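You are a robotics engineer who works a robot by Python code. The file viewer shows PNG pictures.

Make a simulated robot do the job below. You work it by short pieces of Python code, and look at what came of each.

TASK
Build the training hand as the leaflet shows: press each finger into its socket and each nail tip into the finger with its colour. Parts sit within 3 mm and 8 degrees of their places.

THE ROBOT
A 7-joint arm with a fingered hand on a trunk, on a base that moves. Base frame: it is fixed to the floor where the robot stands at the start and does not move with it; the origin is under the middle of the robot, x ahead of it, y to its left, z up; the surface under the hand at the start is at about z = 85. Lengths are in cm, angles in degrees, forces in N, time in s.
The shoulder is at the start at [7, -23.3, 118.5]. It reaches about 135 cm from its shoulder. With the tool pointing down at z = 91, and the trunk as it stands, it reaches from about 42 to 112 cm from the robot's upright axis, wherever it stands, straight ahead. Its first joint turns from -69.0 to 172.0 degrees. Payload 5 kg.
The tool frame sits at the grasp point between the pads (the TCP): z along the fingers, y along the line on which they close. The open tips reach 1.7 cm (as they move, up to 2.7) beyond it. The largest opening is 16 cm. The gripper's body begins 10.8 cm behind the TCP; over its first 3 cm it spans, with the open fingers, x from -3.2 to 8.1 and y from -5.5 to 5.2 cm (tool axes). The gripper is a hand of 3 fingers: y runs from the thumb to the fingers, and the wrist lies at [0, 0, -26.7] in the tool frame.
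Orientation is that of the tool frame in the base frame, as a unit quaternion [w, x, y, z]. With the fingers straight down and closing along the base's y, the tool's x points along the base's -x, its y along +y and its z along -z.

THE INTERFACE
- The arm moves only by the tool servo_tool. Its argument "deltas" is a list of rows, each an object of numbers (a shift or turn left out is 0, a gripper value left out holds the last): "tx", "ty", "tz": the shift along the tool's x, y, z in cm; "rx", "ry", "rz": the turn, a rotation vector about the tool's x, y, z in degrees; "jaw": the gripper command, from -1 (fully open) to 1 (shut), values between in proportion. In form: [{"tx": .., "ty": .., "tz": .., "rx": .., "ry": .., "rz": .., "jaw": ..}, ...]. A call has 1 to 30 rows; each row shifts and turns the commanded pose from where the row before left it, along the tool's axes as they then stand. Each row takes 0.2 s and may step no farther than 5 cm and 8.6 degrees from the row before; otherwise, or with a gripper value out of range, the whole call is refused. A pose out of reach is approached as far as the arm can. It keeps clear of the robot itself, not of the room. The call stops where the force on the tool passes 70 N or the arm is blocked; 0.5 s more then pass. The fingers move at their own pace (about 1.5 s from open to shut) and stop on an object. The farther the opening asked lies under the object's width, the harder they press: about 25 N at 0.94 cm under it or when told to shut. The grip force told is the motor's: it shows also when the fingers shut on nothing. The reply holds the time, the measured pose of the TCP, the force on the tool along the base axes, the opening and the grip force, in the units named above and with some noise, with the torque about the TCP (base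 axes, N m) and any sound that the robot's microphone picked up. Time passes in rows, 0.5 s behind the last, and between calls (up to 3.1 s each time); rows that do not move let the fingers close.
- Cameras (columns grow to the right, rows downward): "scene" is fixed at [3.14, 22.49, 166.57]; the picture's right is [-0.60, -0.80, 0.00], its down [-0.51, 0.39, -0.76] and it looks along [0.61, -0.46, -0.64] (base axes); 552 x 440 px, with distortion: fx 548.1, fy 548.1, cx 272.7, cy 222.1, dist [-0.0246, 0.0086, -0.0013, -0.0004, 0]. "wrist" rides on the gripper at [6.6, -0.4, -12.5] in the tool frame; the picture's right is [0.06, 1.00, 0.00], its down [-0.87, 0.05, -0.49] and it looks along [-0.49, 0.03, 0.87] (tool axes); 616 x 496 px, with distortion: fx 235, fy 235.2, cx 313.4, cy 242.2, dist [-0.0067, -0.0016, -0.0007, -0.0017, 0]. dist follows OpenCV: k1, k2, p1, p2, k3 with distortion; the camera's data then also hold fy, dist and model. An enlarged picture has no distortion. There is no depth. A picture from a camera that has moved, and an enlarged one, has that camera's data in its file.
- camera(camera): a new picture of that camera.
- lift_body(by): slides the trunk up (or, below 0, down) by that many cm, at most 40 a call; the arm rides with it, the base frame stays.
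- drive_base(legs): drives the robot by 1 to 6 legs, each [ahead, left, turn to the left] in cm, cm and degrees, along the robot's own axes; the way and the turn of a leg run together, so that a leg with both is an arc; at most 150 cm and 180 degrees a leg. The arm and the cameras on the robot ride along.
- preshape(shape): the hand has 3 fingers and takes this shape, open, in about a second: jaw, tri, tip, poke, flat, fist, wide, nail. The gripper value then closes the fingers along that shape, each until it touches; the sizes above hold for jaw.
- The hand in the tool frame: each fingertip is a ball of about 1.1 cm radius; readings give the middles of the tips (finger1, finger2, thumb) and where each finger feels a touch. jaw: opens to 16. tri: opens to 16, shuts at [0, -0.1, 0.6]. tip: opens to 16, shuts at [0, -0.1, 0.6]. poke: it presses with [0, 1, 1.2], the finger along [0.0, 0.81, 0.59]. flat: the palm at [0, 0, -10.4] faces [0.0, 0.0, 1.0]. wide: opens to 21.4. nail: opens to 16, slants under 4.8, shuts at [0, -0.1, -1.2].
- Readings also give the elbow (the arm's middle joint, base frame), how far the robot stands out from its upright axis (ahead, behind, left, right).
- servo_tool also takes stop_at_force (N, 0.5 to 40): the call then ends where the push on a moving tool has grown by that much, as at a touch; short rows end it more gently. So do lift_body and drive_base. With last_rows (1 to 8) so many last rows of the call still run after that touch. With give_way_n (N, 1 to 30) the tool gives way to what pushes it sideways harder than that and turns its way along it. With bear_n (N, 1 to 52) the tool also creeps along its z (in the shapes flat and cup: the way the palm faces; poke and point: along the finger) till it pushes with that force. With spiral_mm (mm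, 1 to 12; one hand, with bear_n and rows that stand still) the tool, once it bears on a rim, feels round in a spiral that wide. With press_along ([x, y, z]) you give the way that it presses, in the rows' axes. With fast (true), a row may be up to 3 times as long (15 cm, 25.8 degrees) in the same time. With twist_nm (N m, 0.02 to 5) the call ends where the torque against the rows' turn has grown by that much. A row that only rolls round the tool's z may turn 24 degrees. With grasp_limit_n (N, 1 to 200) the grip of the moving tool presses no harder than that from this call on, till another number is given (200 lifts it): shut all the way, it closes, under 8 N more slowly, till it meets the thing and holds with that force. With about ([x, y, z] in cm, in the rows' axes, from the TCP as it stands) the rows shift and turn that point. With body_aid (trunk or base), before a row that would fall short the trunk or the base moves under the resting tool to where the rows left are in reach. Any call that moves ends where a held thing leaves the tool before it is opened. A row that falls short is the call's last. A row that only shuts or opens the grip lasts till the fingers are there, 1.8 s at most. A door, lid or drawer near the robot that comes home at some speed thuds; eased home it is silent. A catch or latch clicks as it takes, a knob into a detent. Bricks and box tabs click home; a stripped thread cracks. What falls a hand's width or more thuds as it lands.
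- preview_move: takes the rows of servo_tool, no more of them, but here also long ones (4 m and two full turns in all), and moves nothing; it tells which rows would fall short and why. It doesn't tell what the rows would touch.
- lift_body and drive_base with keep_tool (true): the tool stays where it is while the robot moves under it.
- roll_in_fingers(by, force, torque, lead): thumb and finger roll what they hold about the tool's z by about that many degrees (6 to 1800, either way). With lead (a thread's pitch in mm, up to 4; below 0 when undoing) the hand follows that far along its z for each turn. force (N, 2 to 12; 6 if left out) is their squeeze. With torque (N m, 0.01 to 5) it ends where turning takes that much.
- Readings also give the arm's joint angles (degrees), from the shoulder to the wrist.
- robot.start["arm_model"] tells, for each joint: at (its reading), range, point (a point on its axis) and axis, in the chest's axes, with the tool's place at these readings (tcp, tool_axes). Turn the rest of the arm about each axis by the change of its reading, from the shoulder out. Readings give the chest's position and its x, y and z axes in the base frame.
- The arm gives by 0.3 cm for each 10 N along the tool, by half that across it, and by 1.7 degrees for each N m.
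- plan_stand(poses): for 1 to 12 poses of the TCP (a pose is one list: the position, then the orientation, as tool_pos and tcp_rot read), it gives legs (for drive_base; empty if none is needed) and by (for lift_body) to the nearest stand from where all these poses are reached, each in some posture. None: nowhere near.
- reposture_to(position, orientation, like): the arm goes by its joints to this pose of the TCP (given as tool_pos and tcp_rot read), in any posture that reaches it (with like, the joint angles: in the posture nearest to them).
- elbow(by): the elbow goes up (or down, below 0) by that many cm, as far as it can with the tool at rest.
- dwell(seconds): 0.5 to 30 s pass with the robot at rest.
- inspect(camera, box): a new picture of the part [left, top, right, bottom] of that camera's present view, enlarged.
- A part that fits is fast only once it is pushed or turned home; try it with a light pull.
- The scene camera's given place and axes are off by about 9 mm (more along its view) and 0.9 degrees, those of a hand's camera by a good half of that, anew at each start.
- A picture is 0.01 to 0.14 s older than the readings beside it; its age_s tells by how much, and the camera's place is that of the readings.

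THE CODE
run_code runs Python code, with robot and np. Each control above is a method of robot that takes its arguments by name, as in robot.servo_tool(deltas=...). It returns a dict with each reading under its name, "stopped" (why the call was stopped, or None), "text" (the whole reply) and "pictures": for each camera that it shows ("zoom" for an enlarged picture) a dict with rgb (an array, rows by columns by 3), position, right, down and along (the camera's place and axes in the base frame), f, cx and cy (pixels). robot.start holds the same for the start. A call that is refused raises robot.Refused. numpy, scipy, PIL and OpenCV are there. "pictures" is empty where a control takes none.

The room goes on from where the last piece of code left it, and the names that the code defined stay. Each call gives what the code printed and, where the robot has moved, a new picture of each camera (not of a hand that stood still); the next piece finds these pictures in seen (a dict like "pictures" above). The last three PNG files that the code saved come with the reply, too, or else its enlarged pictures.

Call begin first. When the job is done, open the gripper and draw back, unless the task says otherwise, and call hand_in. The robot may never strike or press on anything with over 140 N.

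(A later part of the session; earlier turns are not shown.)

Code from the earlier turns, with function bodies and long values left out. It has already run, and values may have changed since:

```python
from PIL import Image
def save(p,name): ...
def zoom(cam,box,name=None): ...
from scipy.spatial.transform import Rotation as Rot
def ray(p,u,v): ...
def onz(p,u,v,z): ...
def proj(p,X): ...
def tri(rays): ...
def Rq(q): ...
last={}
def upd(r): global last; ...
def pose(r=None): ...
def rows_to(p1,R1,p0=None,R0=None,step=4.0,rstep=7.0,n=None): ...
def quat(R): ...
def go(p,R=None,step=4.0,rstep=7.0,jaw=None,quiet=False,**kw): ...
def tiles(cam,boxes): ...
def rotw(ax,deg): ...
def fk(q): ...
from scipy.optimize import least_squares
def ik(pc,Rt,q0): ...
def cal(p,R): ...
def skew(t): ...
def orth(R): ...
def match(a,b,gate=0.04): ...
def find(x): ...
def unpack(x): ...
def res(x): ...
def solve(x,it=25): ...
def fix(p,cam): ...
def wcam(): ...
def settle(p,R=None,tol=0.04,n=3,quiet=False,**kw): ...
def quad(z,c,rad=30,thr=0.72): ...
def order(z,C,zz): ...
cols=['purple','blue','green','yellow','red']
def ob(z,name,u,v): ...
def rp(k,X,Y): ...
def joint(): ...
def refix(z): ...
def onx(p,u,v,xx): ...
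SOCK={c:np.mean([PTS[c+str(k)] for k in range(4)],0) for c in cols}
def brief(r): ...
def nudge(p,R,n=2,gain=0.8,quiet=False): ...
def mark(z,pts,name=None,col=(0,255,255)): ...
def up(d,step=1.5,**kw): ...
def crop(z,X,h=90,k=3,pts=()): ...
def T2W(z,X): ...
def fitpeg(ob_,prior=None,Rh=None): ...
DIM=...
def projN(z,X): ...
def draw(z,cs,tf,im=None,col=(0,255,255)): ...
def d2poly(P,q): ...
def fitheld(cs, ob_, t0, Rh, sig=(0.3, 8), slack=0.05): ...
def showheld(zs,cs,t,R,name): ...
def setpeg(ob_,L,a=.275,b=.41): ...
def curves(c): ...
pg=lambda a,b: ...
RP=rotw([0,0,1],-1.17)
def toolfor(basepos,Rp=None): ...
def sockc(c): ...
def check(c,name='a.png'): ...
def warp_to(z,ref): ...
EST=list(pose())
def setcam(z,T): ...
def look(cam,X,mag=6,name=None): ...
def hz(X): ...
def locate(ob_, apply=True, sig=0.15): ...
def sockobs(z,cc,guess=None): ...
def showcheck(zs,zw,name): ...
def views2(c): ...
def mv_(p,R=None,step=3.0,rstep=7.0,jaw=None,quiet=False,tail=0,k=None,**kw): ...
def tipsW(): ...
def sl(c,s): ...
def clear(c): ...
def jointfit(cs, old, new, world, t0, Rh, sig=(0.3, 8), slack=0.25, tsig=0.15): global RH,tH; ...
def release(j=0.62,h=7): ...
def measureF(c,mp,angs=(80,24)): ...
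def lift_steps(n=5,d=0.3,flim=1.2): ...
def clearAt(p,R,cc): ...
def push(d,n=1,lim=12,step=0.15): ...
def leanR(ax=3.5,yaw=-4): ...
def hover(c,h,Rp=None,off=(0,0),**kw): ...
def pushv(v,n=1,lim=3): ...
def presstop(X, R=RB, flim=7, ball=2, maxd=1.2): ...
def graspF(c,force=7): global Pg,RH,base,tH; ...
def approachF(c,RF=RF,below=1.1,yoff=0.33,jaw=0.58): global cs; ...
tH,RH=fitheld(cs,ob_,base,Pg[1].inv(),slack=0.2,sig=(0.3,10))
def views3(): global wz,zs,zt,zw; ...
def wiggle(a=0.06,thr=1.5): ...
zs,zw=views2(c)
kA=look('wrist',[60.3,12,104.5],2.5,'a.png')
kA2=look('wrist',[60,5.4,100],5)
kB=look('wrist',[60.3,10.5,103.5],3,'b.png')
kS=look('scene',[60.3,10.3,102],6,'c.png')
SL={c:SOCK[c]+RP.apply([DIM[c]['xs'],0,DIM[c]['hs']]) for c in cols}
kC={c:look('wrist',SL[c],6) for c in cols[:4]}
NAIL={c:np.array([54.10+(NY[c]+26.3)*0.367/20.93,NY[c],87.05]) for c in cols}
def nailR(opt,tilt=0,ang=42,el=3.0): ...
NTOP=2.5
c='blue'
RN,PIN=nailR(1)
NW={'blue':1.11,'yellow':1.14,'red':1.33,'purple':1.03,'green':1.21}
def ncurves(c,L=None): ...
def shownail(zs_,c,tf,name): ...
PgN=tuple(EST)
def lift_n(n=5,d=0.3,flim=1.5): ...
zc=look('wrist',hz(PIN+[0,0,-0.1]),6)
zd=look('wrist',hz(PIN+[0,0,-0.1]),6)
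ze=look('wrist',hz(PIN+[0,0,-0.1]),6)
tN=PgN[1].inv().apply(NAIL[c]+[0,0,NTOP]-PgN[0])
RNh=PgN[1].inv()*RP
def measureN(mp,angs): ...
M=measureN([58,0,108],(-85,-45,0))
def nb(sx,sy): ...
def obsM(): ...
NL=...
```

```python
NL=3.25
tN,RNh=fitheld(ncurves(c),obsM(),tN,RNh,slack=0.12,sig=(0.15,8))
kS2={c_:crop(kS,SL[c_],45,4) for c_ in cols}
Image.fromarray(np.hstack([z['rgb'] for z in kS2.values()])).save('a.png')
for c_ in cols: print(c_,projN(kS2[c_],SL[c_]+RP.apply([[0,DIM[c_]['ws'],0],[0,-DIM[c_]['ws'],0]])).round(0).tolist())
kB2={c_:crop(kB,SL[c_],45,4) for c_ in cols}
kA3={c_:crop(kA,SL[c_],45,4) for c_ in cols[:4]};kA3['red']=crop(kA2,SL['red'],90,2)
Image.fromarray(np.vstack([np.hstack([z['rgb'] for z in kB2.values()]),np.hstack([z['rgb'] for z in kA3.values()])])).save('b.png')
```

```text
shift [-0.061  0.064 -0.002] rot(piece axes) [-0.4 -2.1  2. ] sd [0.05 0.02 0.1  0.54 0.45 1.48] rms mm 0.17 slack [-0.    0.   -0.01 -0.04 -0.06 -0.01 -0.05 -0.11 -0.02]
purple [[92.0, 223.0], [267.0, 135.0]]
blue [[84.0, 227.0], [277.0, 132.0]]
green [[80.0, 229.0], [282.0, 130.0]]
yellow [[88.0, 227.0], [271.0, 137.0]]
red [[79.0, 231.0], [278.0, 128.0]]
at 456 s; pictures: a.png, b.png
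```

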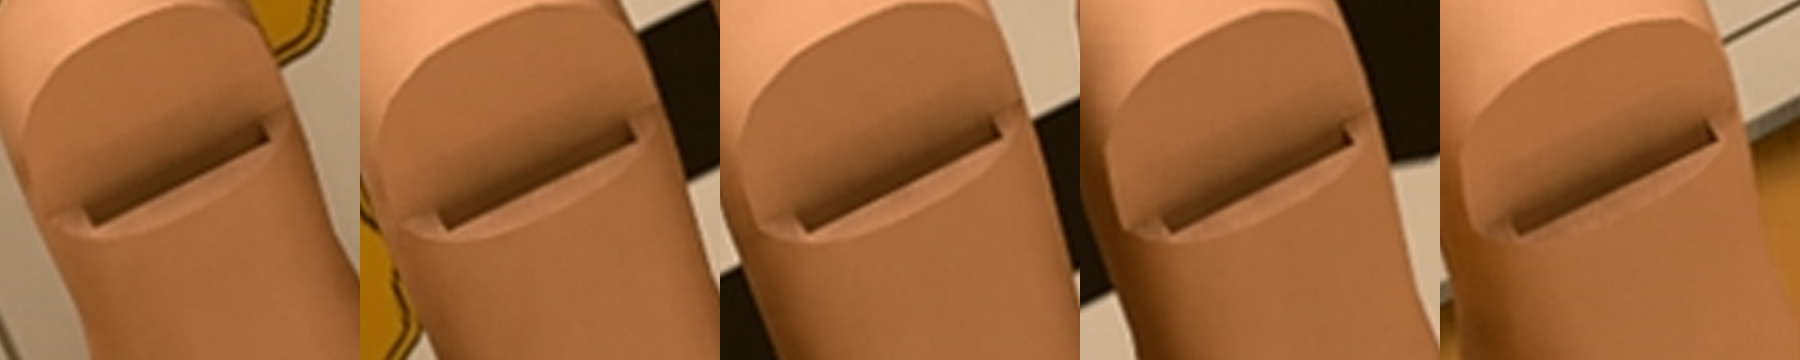

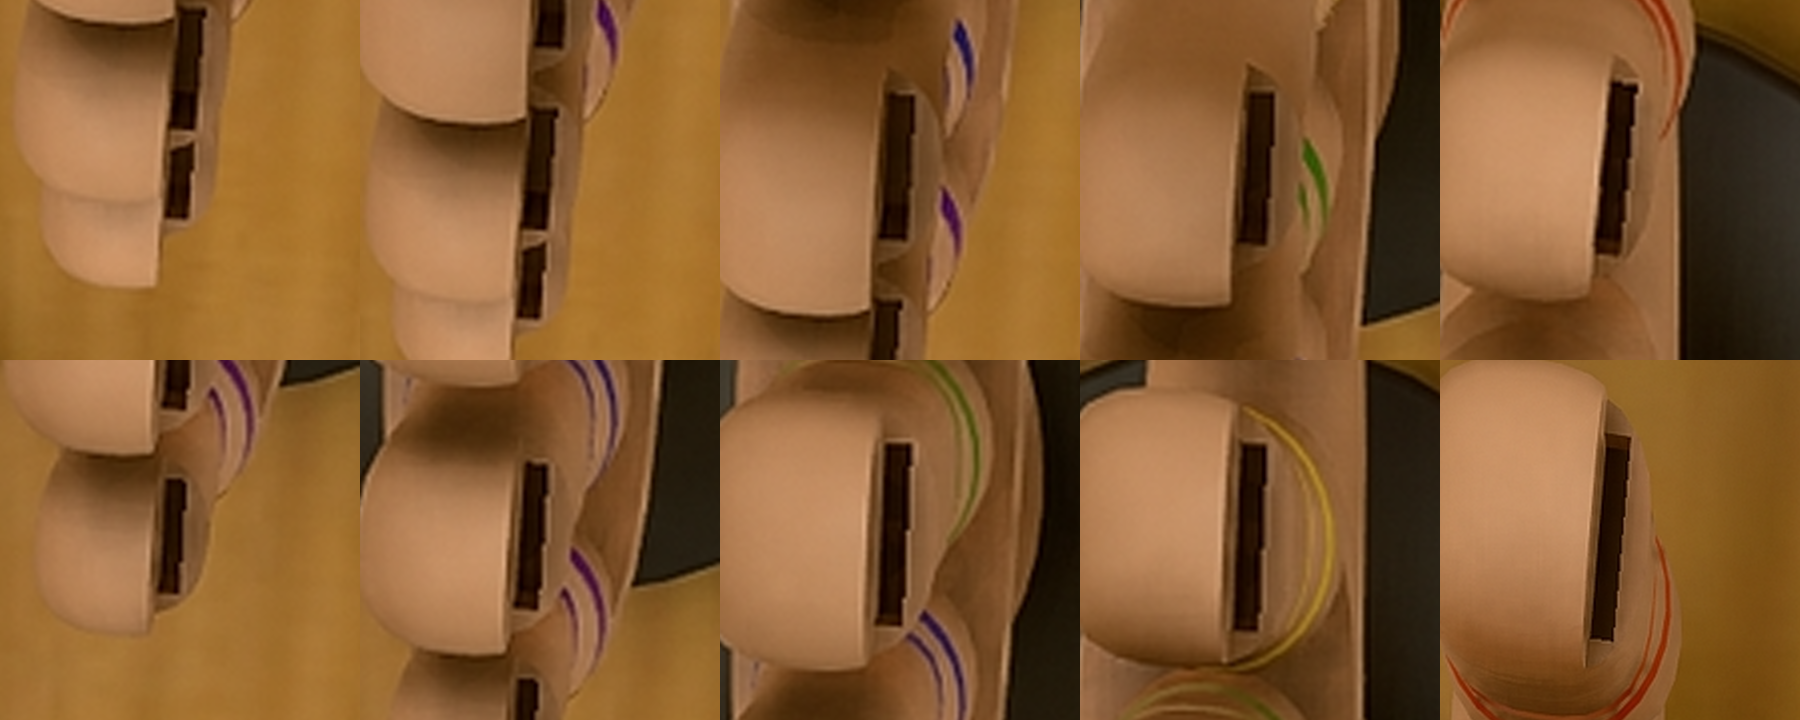

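```python
kC2={c_:crop(kC[c_],SL[c_],110,2) for c_ in cols[:4]}
so=[]
for g_,D,dat in [(-1,kS2,dict(purple=[(95,226),(270,140)],blue=[(86,231),(276,138)],green=[(87,233),(283,135)],yellow=[(92,234),(275,141)],red=[(80,237),(280,138)])),
 (0,kB2,dict(purple=[(188,219),None],blue=[(188,231),(198,107)],green=[(187,241),(196,94)],yellow=[(187,245),(195,91)],red=[(181,256),(198,84)])),
 (1,kA3,dict(purple=[(180,234),(187,119)],blue=[(178,249),(188,102)],green=[(184,266),(192,83)],yellow=[(179,271),(187,84)],red=[(174,282),(191,76)])),
 (2,kC2,dict(purple=[(232,300),(245,142)],blue=[(232,328),(251,116)],green=[(234,358),(254,87)],yellow=[(231,365),(250,82)]))]:
    for c_,uv in dat.items():
        for k in range(2):
            if uv[k]: so.append((g_,D[c_],cols.index(c_)*2+k,uv[k]))
P0=np.array([SL[c_]+RP.apply([0,s*DIM[c_]['ws'],0]) for c_ in cols for s in (1,-1)])
def f(x):
    P=P0+x[:30].reshape(10,3);e=[]
    for g_,z,i,uv in so:
        if g_>=0:
            d=x[30+6*g_:36+6*g_];z=setcam(z,(z['tool'][0]+d[:3],Rot.from_rotvec(np.radians(d[3:]))*z['tool'][1]))
        e+=list((projN(z,P[i])[0]-uv)*np.linalg.norm(P[i]-z['position'])/z['f']/0.012)
    return np.r_[e,x[:30]/0.08,(x[30:].reshape(3,6)/np.array([.1,.1,.1,.2,.2,.2])).ravel()]
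s=least_squares(f,np.zeros(48));print('rms mm',np.sqrt(np.mean(s.fun[:2*len(so)]**2))*.12);print(s.x[30:].reshape(3,6))
SP=(P0+s.x[:30].reshape(10,3)).reshape(5,2,3);SP={c_:SP[i] for i,c_ in enumerate(cols)}
for c_ in cols:
    d=SP[c_][0]-SP[c_][1];print(c_,SP[c_].mean(0),SP[c_].mean(0)-SL[c_],'len',np.linalg.norm(d).round(3),'yaw',np.degrees(np.arctan2(-d[0],d[1])).round(1),d[2].round(3))
SW=0.225
SC_={c_:SP[c_].mean(0)+RP.apply([SW/2,0,0]) for c_ in cols}
def slotc(c_):
    a,b=SP[c_];d=RP.apply([SW,0,0]);return {'s':np.array([a,b,b+d,a+d,a])}
def ncurves(c,L=None):
    L=NL if L is None else L
    w=NW[c]/2;prof=[(1,-L),(1,-1.35),(0.87,-0.7),(0.6,-0.27),(0.22,0)]
    o=np.array([(a*w,b) for a,b in prof]+[(-a*w,b) for a,b in prof[::-1]]+[(w,-L)])
    return dict(f=np.c_[np.full(len(o),-0.08),o],b=np.c_[np.full(len(o),0.08),o])
def nb(sx,sy): return (0.07*sx,sy*(NW[c]/2-0.02),-NL)
tN,RNh=fitheld(ncurves(c),obsM(),tN,RNh,slack=0.12,sig=(0.15,8))
shownail(M,c,lambda z,C:T2W(z,tN+RNh.apply(C)),'a.png')
def toolN(c,h,Rn=None,off=(0,0)):
    Rn=RP if Rn is None else Rn
    R=Rn*RNh.inv();return SC_[c]+[off[0],off[1],h]+Rn.apply([0,0,NL])-R.apply(tN),R
p,R=toolN(c,-0.4);T=p+R.apply(np.array(last['fingertips']))
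for cc in cols: print(cc,(T-(SOCK[cc]+[0,0,DIM[cc]['hs']+1.21])).round(2).tolist())
```

```text
rms mm 0.04353432282137337
[[ 0.054  0.062  0.014  0.114 -0.002 -0.062]
 [ 0.006  0.001  0.061  0.079  0.015 -0.054]
 [ 0.078 -0.013  0.041 -0.032 -0.102 -0.005]]
purple [ 60.295  15.436 102.822] [-0.038 -0.003 -0.007] len 1.105 yaw -1.8 0.006
blue [ 60.183  13.149 104.724] [-0.032  0.007 -0.013] len 1.207 yaw -2.0 -0.001
green [ 60.086  10.843 105.628] [-0.039 -0.002 -0.009] len 1.274 yaw -0.9 -0.003
yellow [ 60.076   8.54  104.426] [-0.015 -0.007 -0.044] len 1.229 yaw -0.6 0.005
red [59.873  5.422 99.847] [-0.023  0.007 -0.05 ] len 1.424 yaw -3.0 -0.019
shift [ 0.    -0.001  0.001] rot(piece axes) [0.  0.3 2.2] sd [0.05 0.02 0.1  0.48 0.41 1.46] rms mm 0.13 slack [-0.    0.   -0.   -0.03 -0.06 -0.01 -0.05 -0.1  -0.02]
purple [[-1.63, -2.36, 2.96], [0.63, -0.3, 2.82], [0.48, -2.46, 2.9]]
blue [[-1.58, -0.06, 1.05], [0.68, 2.0, 0.91], [0.52, -0.16, 1.0]]
green [[-1.54, 2.24, 0.15], [0.72, 4.29, 0.01], [0.57, 2.14, 0.1]]
yellow [[-1.49, 4.53, 1.32], [0.77, 6.59, 1.18], [0.62, 4.44, 1.26]]
red [[-1.43, 7.67, 5.89], [0.83, 9.73, 5.75], [0.67, 7.57, 5.84]]
at 456 s; pictures: none, as the robot has not moved
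```

```python
def hoverN(c,h,Rn=None,off=(0,0),step=0.6,**kw):
    p,R=toolN(c,h,Rn,off);return mv_(p,R,step=step,tail=3,**kw)
def viewsN(name='a.png',over='b.png',h=0.5):
    global zs,zw,zw0
    zs=crop(look('scene',SC_[c]+[0,0,h],6),SC_[c]+[0,0,h],60,5)
    zw0=look('wrist',SC_[c]+[0,-0.8,0.8],6);zw=crop(zw0,SC_[c]+[0,-0.5,0.8],200,1.5 if 0 else 2)
    showN(name,over)
def showN(name='a.png',over='b.png'):
    raw=[];ims=[]
    for z in (zs,zw):
        z=setcam(z,EST);im=draw(z,ncurves(c),lambda C:T2W(z,tN+RNh.apply(C)))
        for cc in cols: draw(z,slotc(cc),lambda C:C,im,(255,255,0))
        pad=((0,800-im.shape[0]),(0,0),(0,0));raw.append(np.pad(z['rgb'],pad));ims.append(np.pad(im,pad))
    if name: Image.fromarray(np.hstack(raw)).save(name)
    Image.fromarray(np.hstack(ims)).save(over)
    print('nail bottom - slot',hz(tN+RNh.apply([0,0,-NL]))-SC_[c],np.degrees((EST[1]*RNh*RP.inv()).as_rotvec()).round(1),last.get('touch'))
p,R=toolN(c,6);mv_([EST[0][0],EST[0][1],p[2]],step=2);mv_(p,R,step=2,tail=1)
hoverN(c,2.0,off=(-0.2,0),stop_at_force=2)
viewsN()
```

```text
t 457.7 est [ 58.427   0.502 113.825] read-est [-0.067 -0.042  0.045] [ 0.1  0.1 -0.3] F [-0.4, -0.3, 0.2] open 0.03 grip 5.0 stop None []
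t 460.3 est [ 60.815  13.587 113.803] read-est [-0.015 -0.017 -0.003] [-0.  -0.3  0.1] F [-0.4, 0.3, 0.4] open 0.03 grip 5.0 stop None []
t 462.7 est [ 60.627  13.588 109.816] read-est [-0.007 -0.038  0.024] [-0.1 -0.2  0.1] F [-0.15, 0.17, 0.0] open 0.03 grip 5.4 stop None []
nail bottom - slot [-0.2   -0.018  2.01 ] [-0.  -0.1  0. ] [[0.88, 0.13, 0.51], None, [0.31, -0.06, 0.47]]
at 463 s; pictures: scene, wrist, a.png, b.png
```

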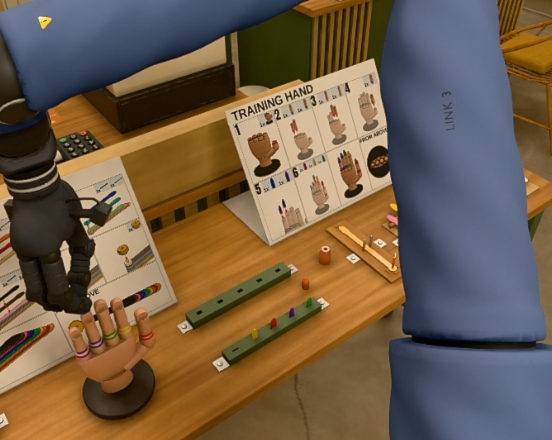

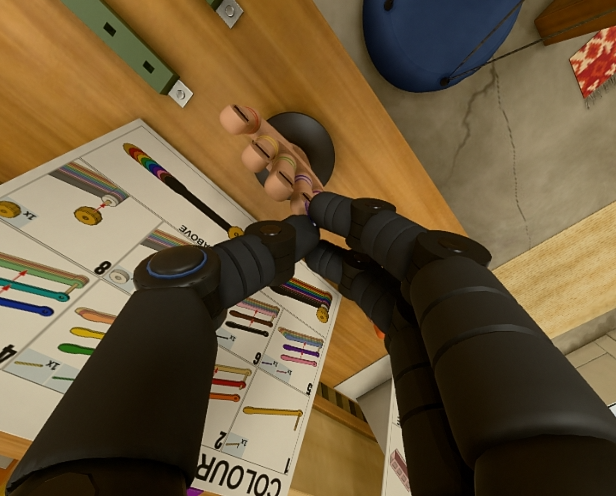

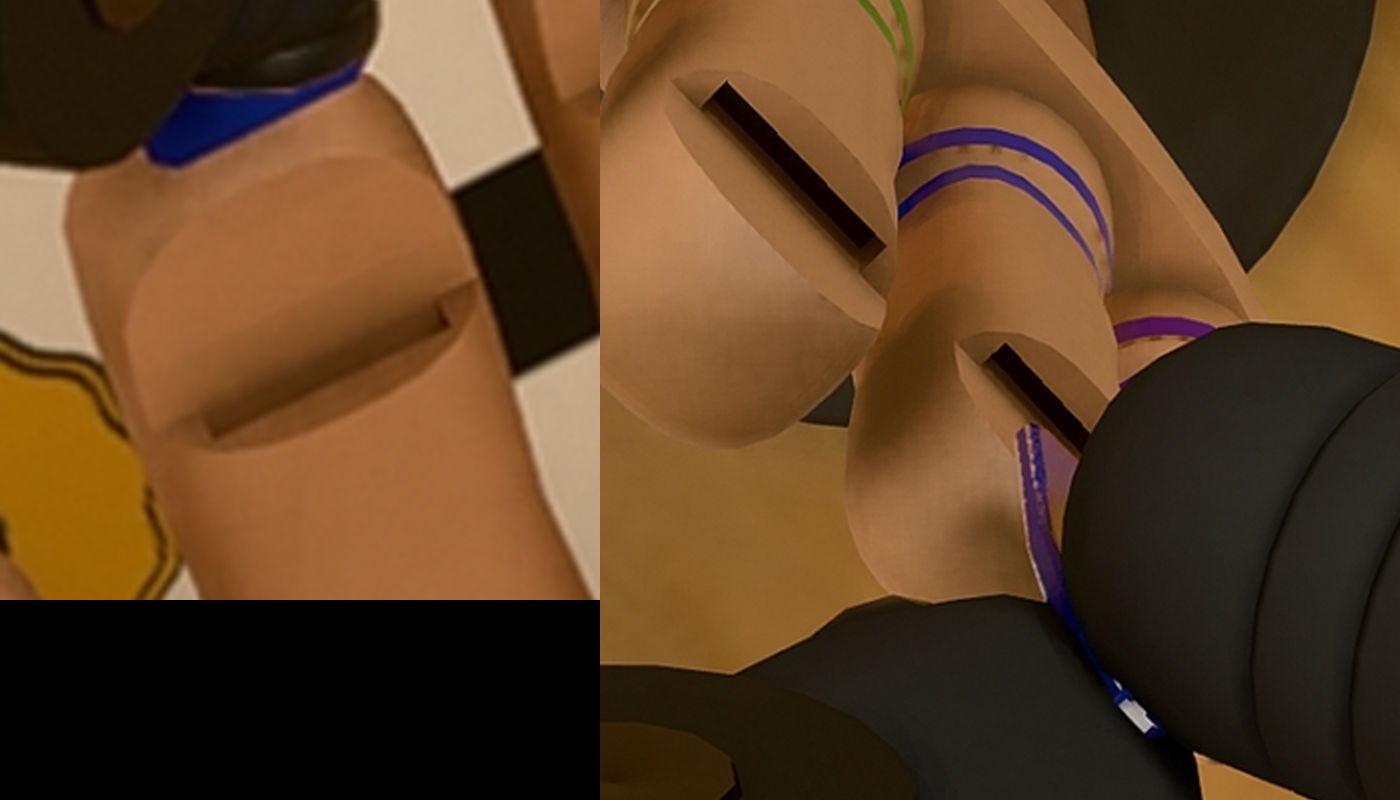

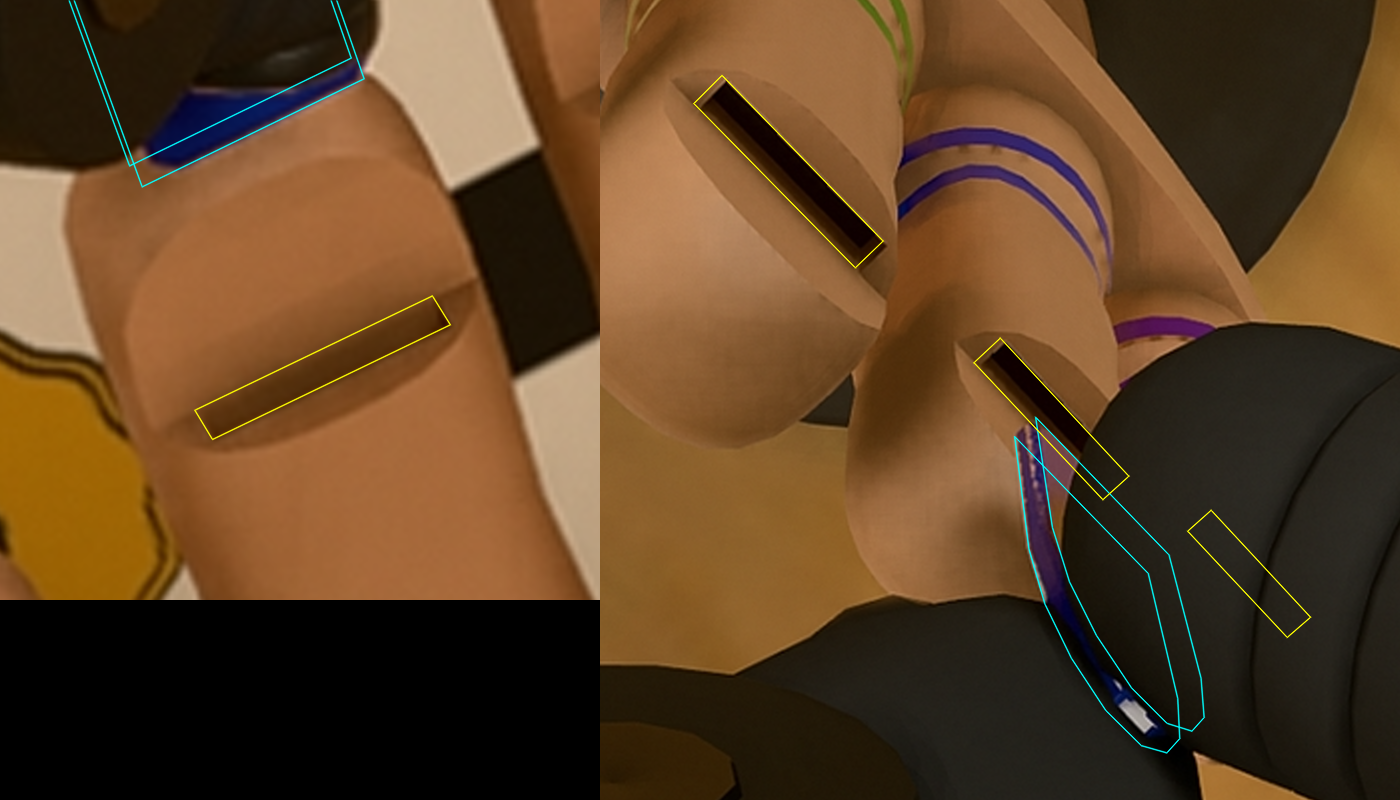

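```python
def nb(sx,sy): return (0.06*sx,sy*(NW[c]/2-0.06),-NL)
def fitN(old,new,world,sig=(0.1,3),tsig=0.1):
    global tN,RNh
    jointfit(ncurves(c),old,new,world,tN.copy(),RNh,sig=sig,tsig=tsig);tN,RNh=tH.copy(),RH
    print('nail bottom - slot',hz(tN+RNh.apply([0,0,-NL]))-SC_[c],np.degrees((EST[1]*RNh*RP.inv()).as_rotvec()).round(1))
fitN(obsM()[:9],[(zs,nb(-1,1),[(165,168)]),(zs,nb(-1,-1),[(360,76)]),(zw,nb(-1,-1),[(436,422)]),(zw,nb(1,-1),[(419,434)]),(zw,(0,0,0),[(537,716)]),(zw,'b',[(428,545)]),(zw,'f',[(476,460)])],
 [(zw,'w',SP['green'][1],(128,80)),(zw,'w',SP['green'][0],(287,246)),(zw,'w',SP['blue'][1],(405,343))])
hoverN(c,1.4,off=(-0.12,0));hoverN(c,0.35,off=(-0.06,0),step=0.3,stop_at_force=1.5)
viewsN(h=0.2)
```

```text
shift [ 0.004 -0.009 -0.002] rot [-0.3  0.1 -0.5] tool [ 0.001 -0.041  0.006 -0.022  0.008  0.002] rms mm 0.15 slack [-0.01  0.01  0.01 -0.05 -0.07 -0.01 -0.05 -0.05 -0.03]
nail bottom - slot [-0.202 -0.086  2.018] [-0.4  0.1 -0.4]
t 463.9 est [ 60.703  13.618 109.207] read-est [0.067 0.042 0.163] [ 0.  -0.2 -0. ] F [0.04, 0.12, -0.18] open 0.03 grip 4.5 stop None []
t 465.5 est [ 60.763  13.618 108.157] read-est [ 0.087  0.032 -0.047] [ 0.  -0.2 -0. ] F [0.08, 0.25, 0.26] open 0.03 grip 4.8 stop None []
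nail bottom - slot [-0.057  0.001  0.349] [ 0.  -0.1 -0. ] [[0.9, 0.07, 0.51], None, [0.33, -0.09, 0.43]]
at 466 s; pictures: scene, wrist, a.png, b.png
```

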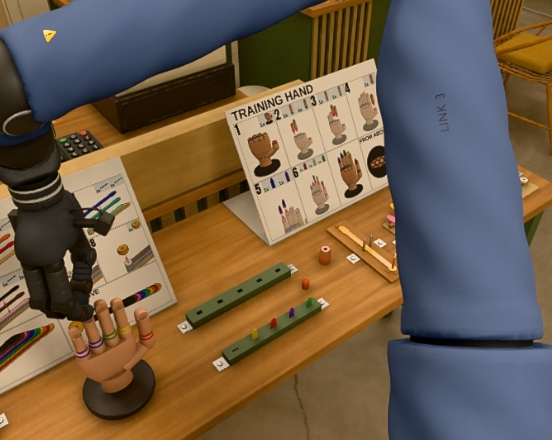

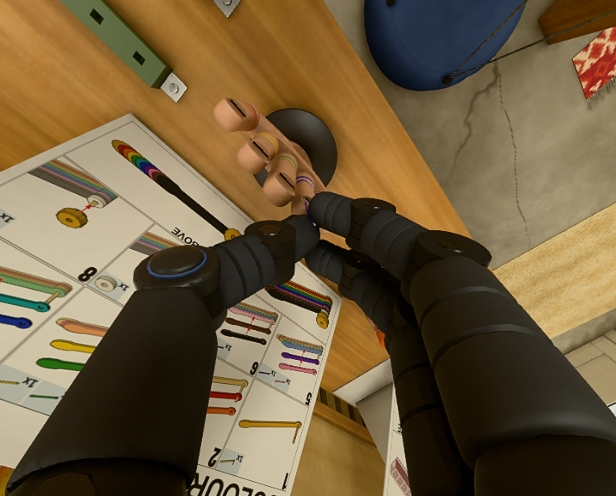

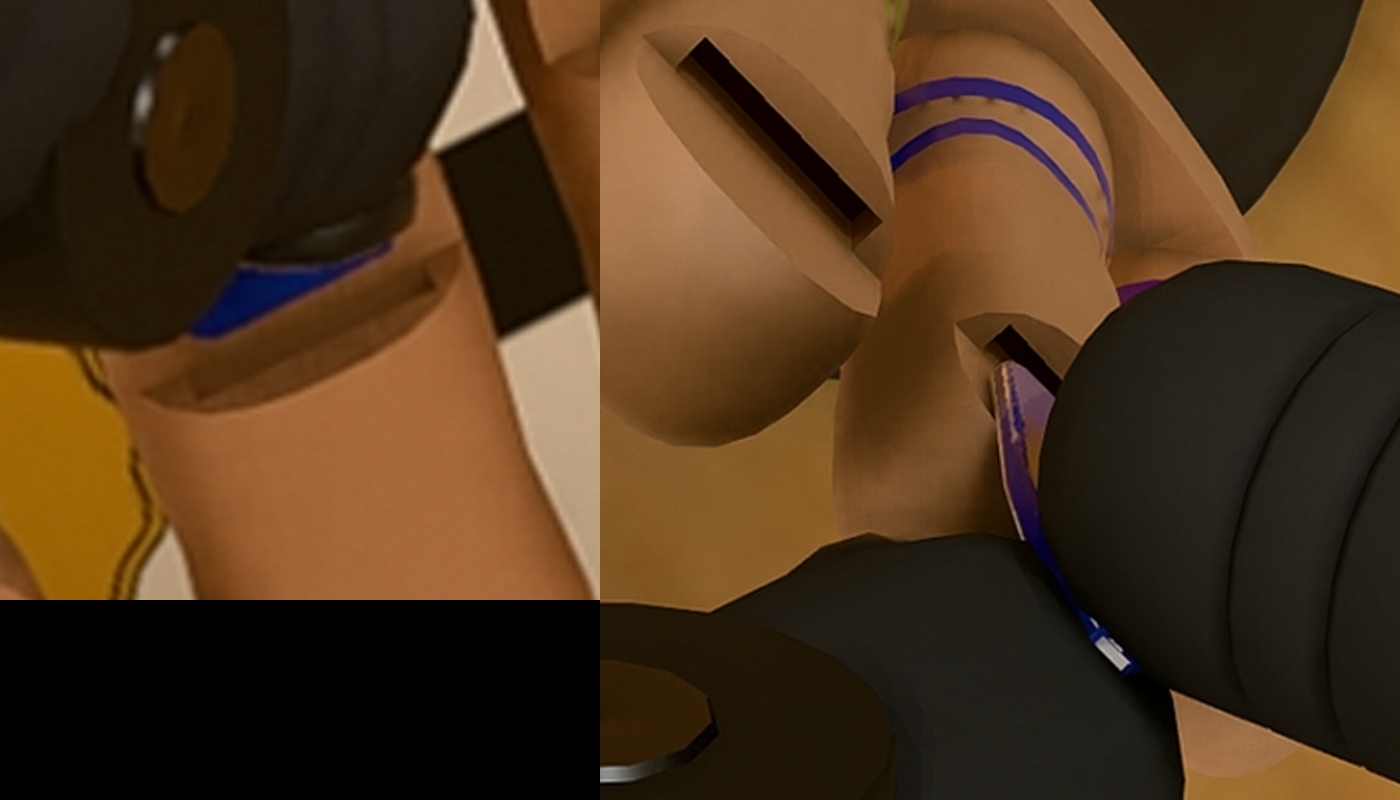

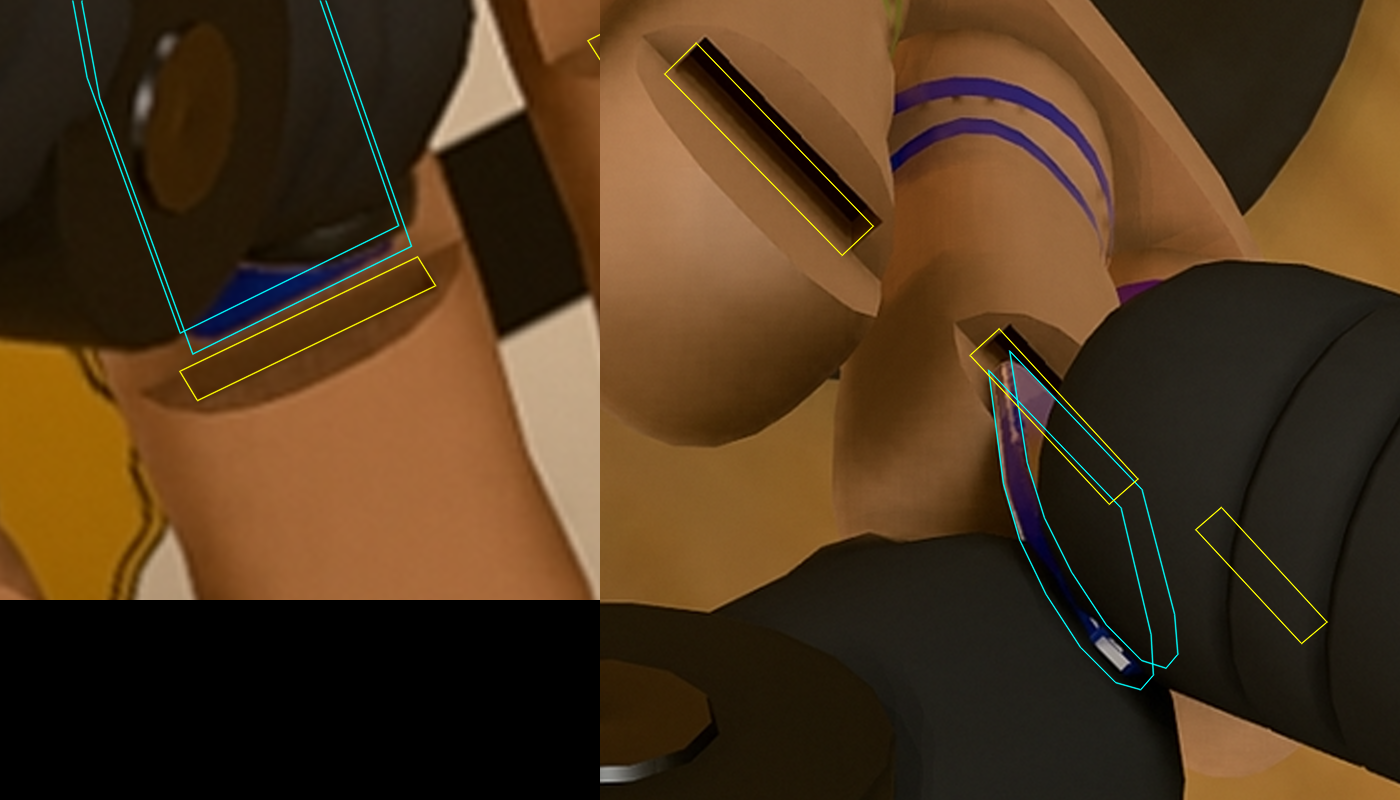

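```python
fitN([],[(zs,nb(-1,1),[(203,338)]),(zs,nb(-1,-1),[(390,250)]),(zw,nb(-1,-1),[(413,361)]),(zw,nb(1,-1),[(394,374)]),(zw,(0,0,0),[(513,653)])],
 [(zw,'w',SP['green'][1],(106,36)),(zw,'w',SP['green'][0],(283,221)),(zw,'w',SP['blue'][1],(410,324))],sig=(0.03,0.7))
hoverN(c,0.08,off=(-0.01,0),step=0.15)
viewsN(h=0.2)
```

```text
shift [0.    0.003 0.004] rot [-0.1 -0.2 -0.1] tool [ 0.068 -0.01  -0.051  0.003 -0.012 -0.003] rms mm 0.12 slack []
nail bottom - slot [ 0.02  -0.01   0.295] [-0.  -0.3 -0.1]
t 466.6 est [ 60.814  13.617 107.89 ] read-est [ 0.006  0.163 -0.05 ] [ 0.1  0.  -0.1] F [0.11, 0.09, 0.16] open 0.03 grip 4.7 stop None []
nail bottom - slot [-0.011  0.001  0.08 ] [ 0.  0. -0.] [[0.93, 0.09, 0.5], None, [0.26, -0.06, 0.52]]
at 467 s; pictures: scene, wrist, a.png, b.png
```

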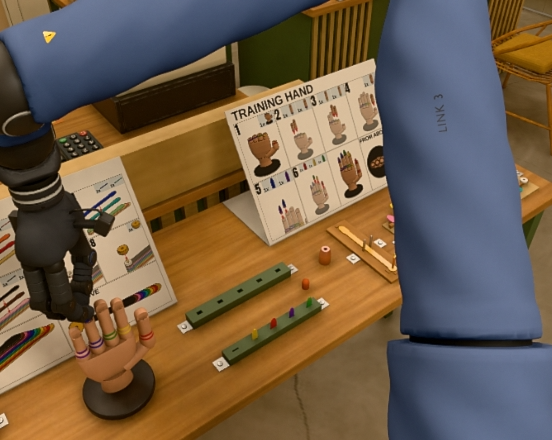

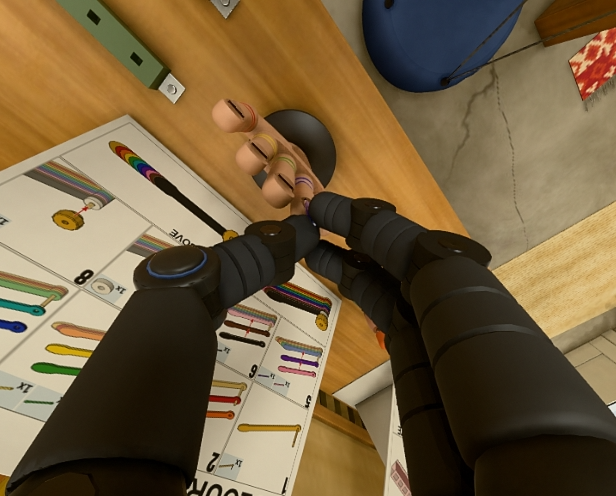

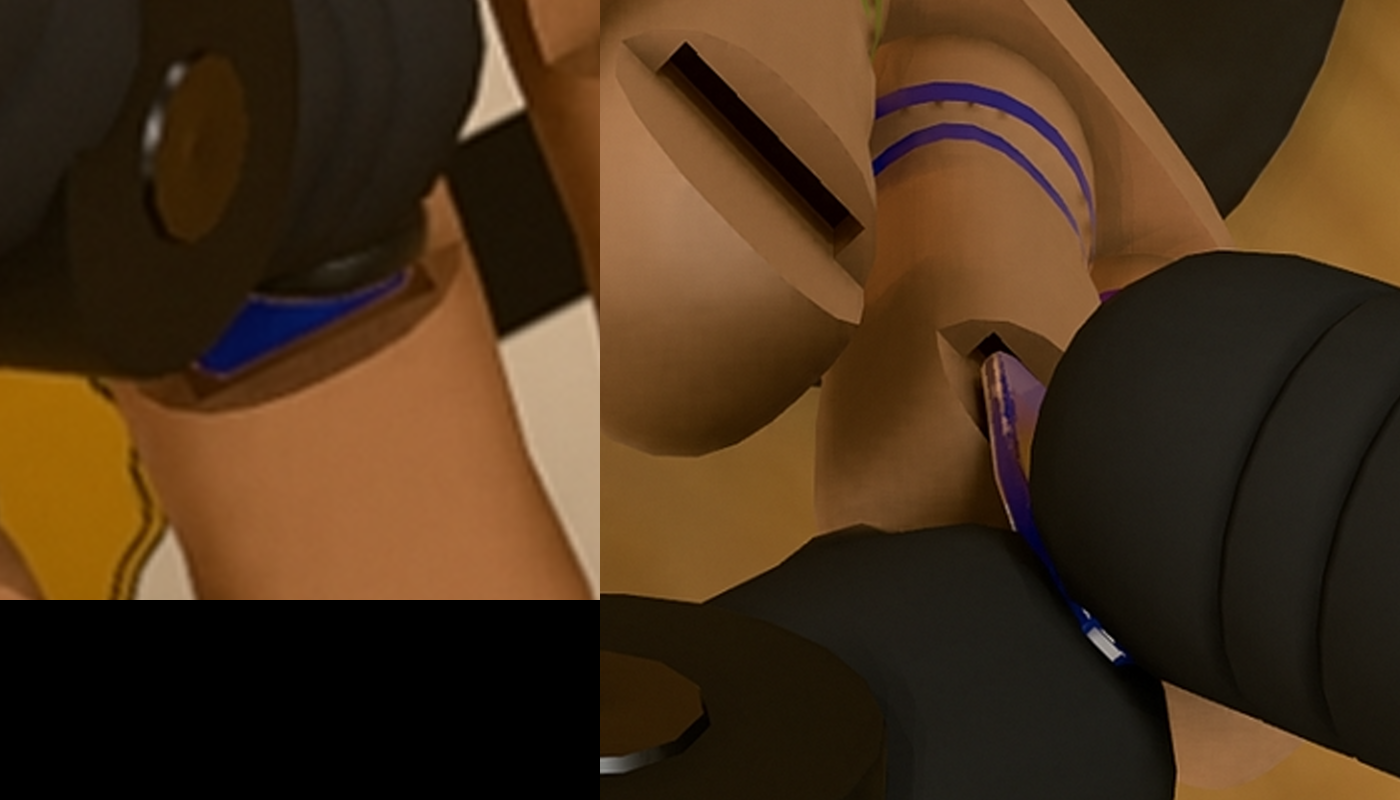

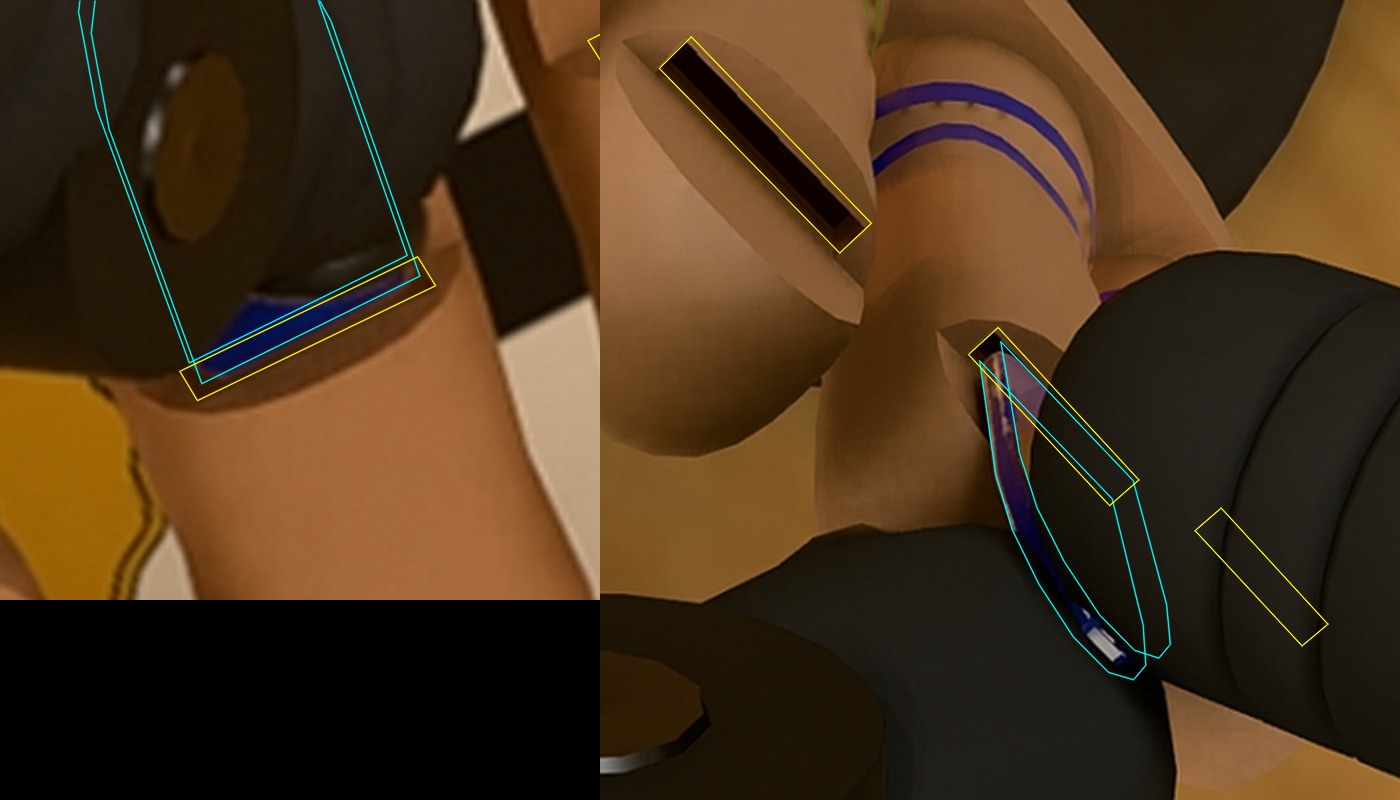

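```python
locate([(setcam(zw,EST),'w',SP['green'][1],(87,41)),(setcam(zw,EST),'w',SP['green'][0],(264,228)),(setcam(zw,EST),'w',SP['blue'][1],(393,332))],sig=0.08)
mv_(EST[0]+[0.035,0,0],tail=3)
viewsN(h=0.2)
```

```text
tool correction [-0.036  0.001 -0.004 -0.003  0.006  0.005] rms mm 0.05
t 467.5 est [ 60.814  13.618 107.886] read-est [ 0.026  0.172 -0.056] [ 0.   0.  -0.1] F [-0.16, 0.33, -0.23] open 0.03 grip 4.7 stop None []
nail bottom - slot [-0.012  0.003  0.076] [ 0.   0.  -0.1] [[0.84, 0.03, 0.48], None, [0.27, -0.14, 0.51]]
at 468 s; pictures: scene, wrist, a.png, b.png
```

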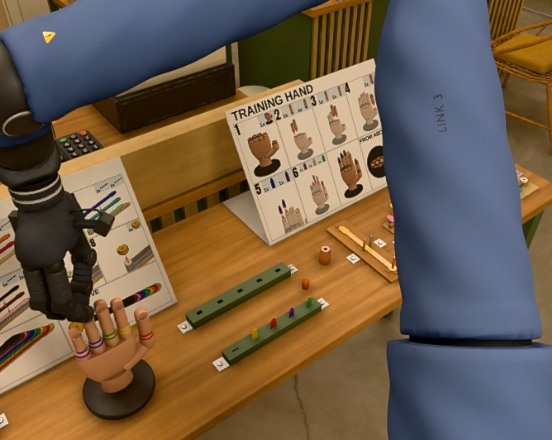

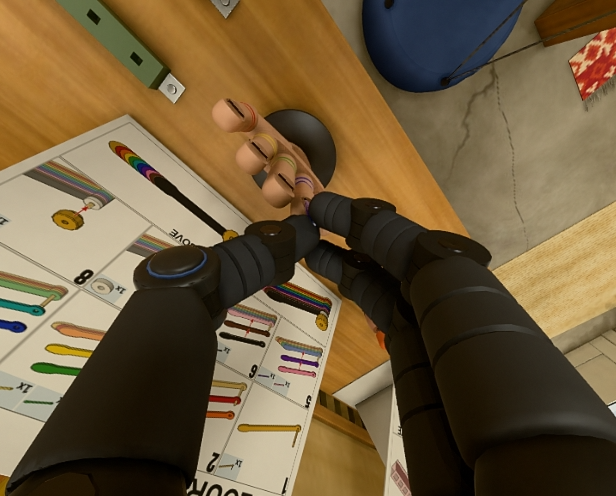

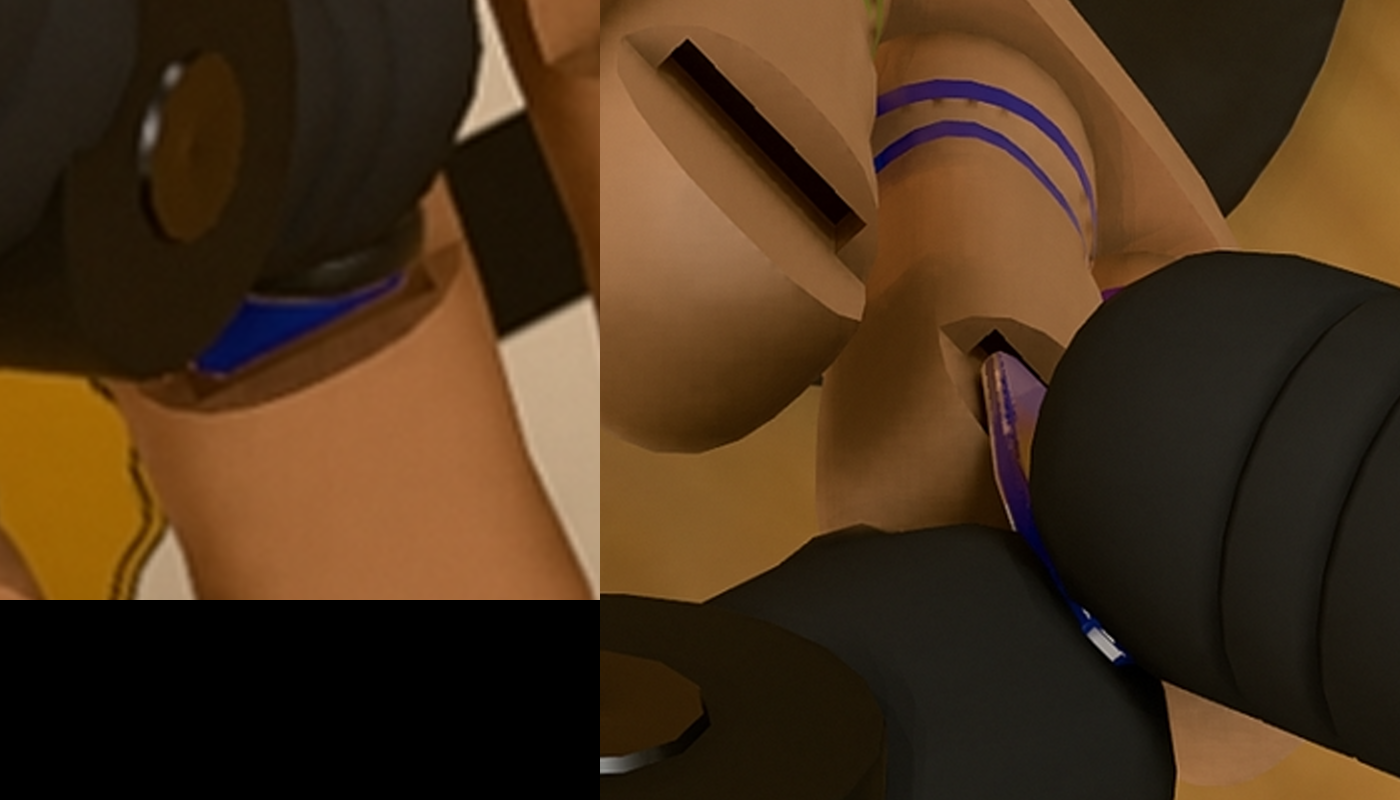

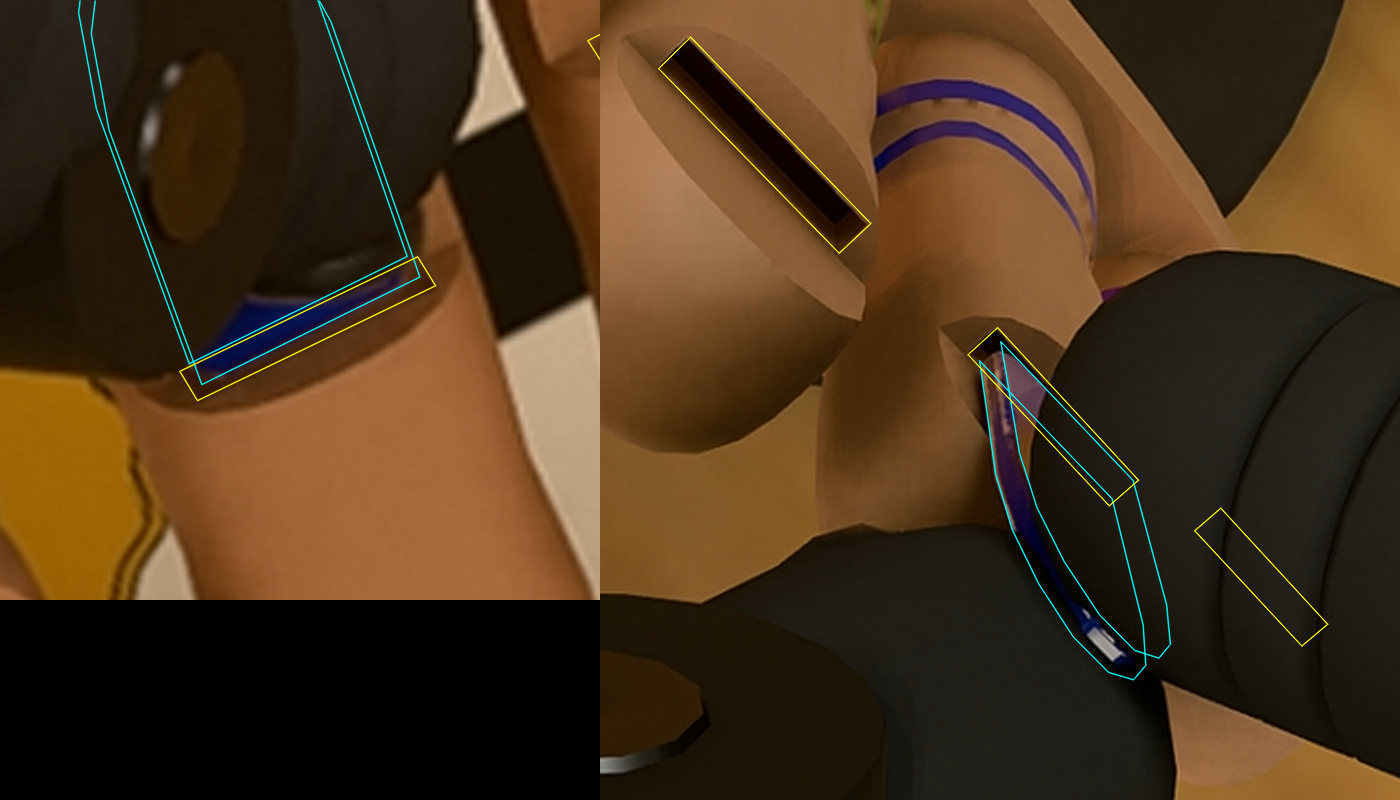

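```python
mv_(EST[0]+[0.01,-0.01,0],quiet=True)
r=pushv(np.array([0,0,-0.125]),2,lim=1.2)
viewsN(None,h=0.2)
```

```text
est [ 60.82  13.61 107.76] F [-0.02 -0.38  0.28] open 0.03 [[0.96, 0.09, 0.51], None, [0.23, -0.13, 0.57]] None []
est [ 60.82  13.61 107.64] F [ 0.27 -0.69  0.13] open 0.03 [[0.91, 0.13, 0.44], None, [0.32, -0.31, 0.77]] None []
nail bottom - slot [-0.003 -0.005 -0.174] [ 0.1  0.  -0.1] [[0.91, 0.13, 0.44], None, [0.32, -0.31, 0.77]]
at 469 s; pictures: scene, wrist, b.png
```

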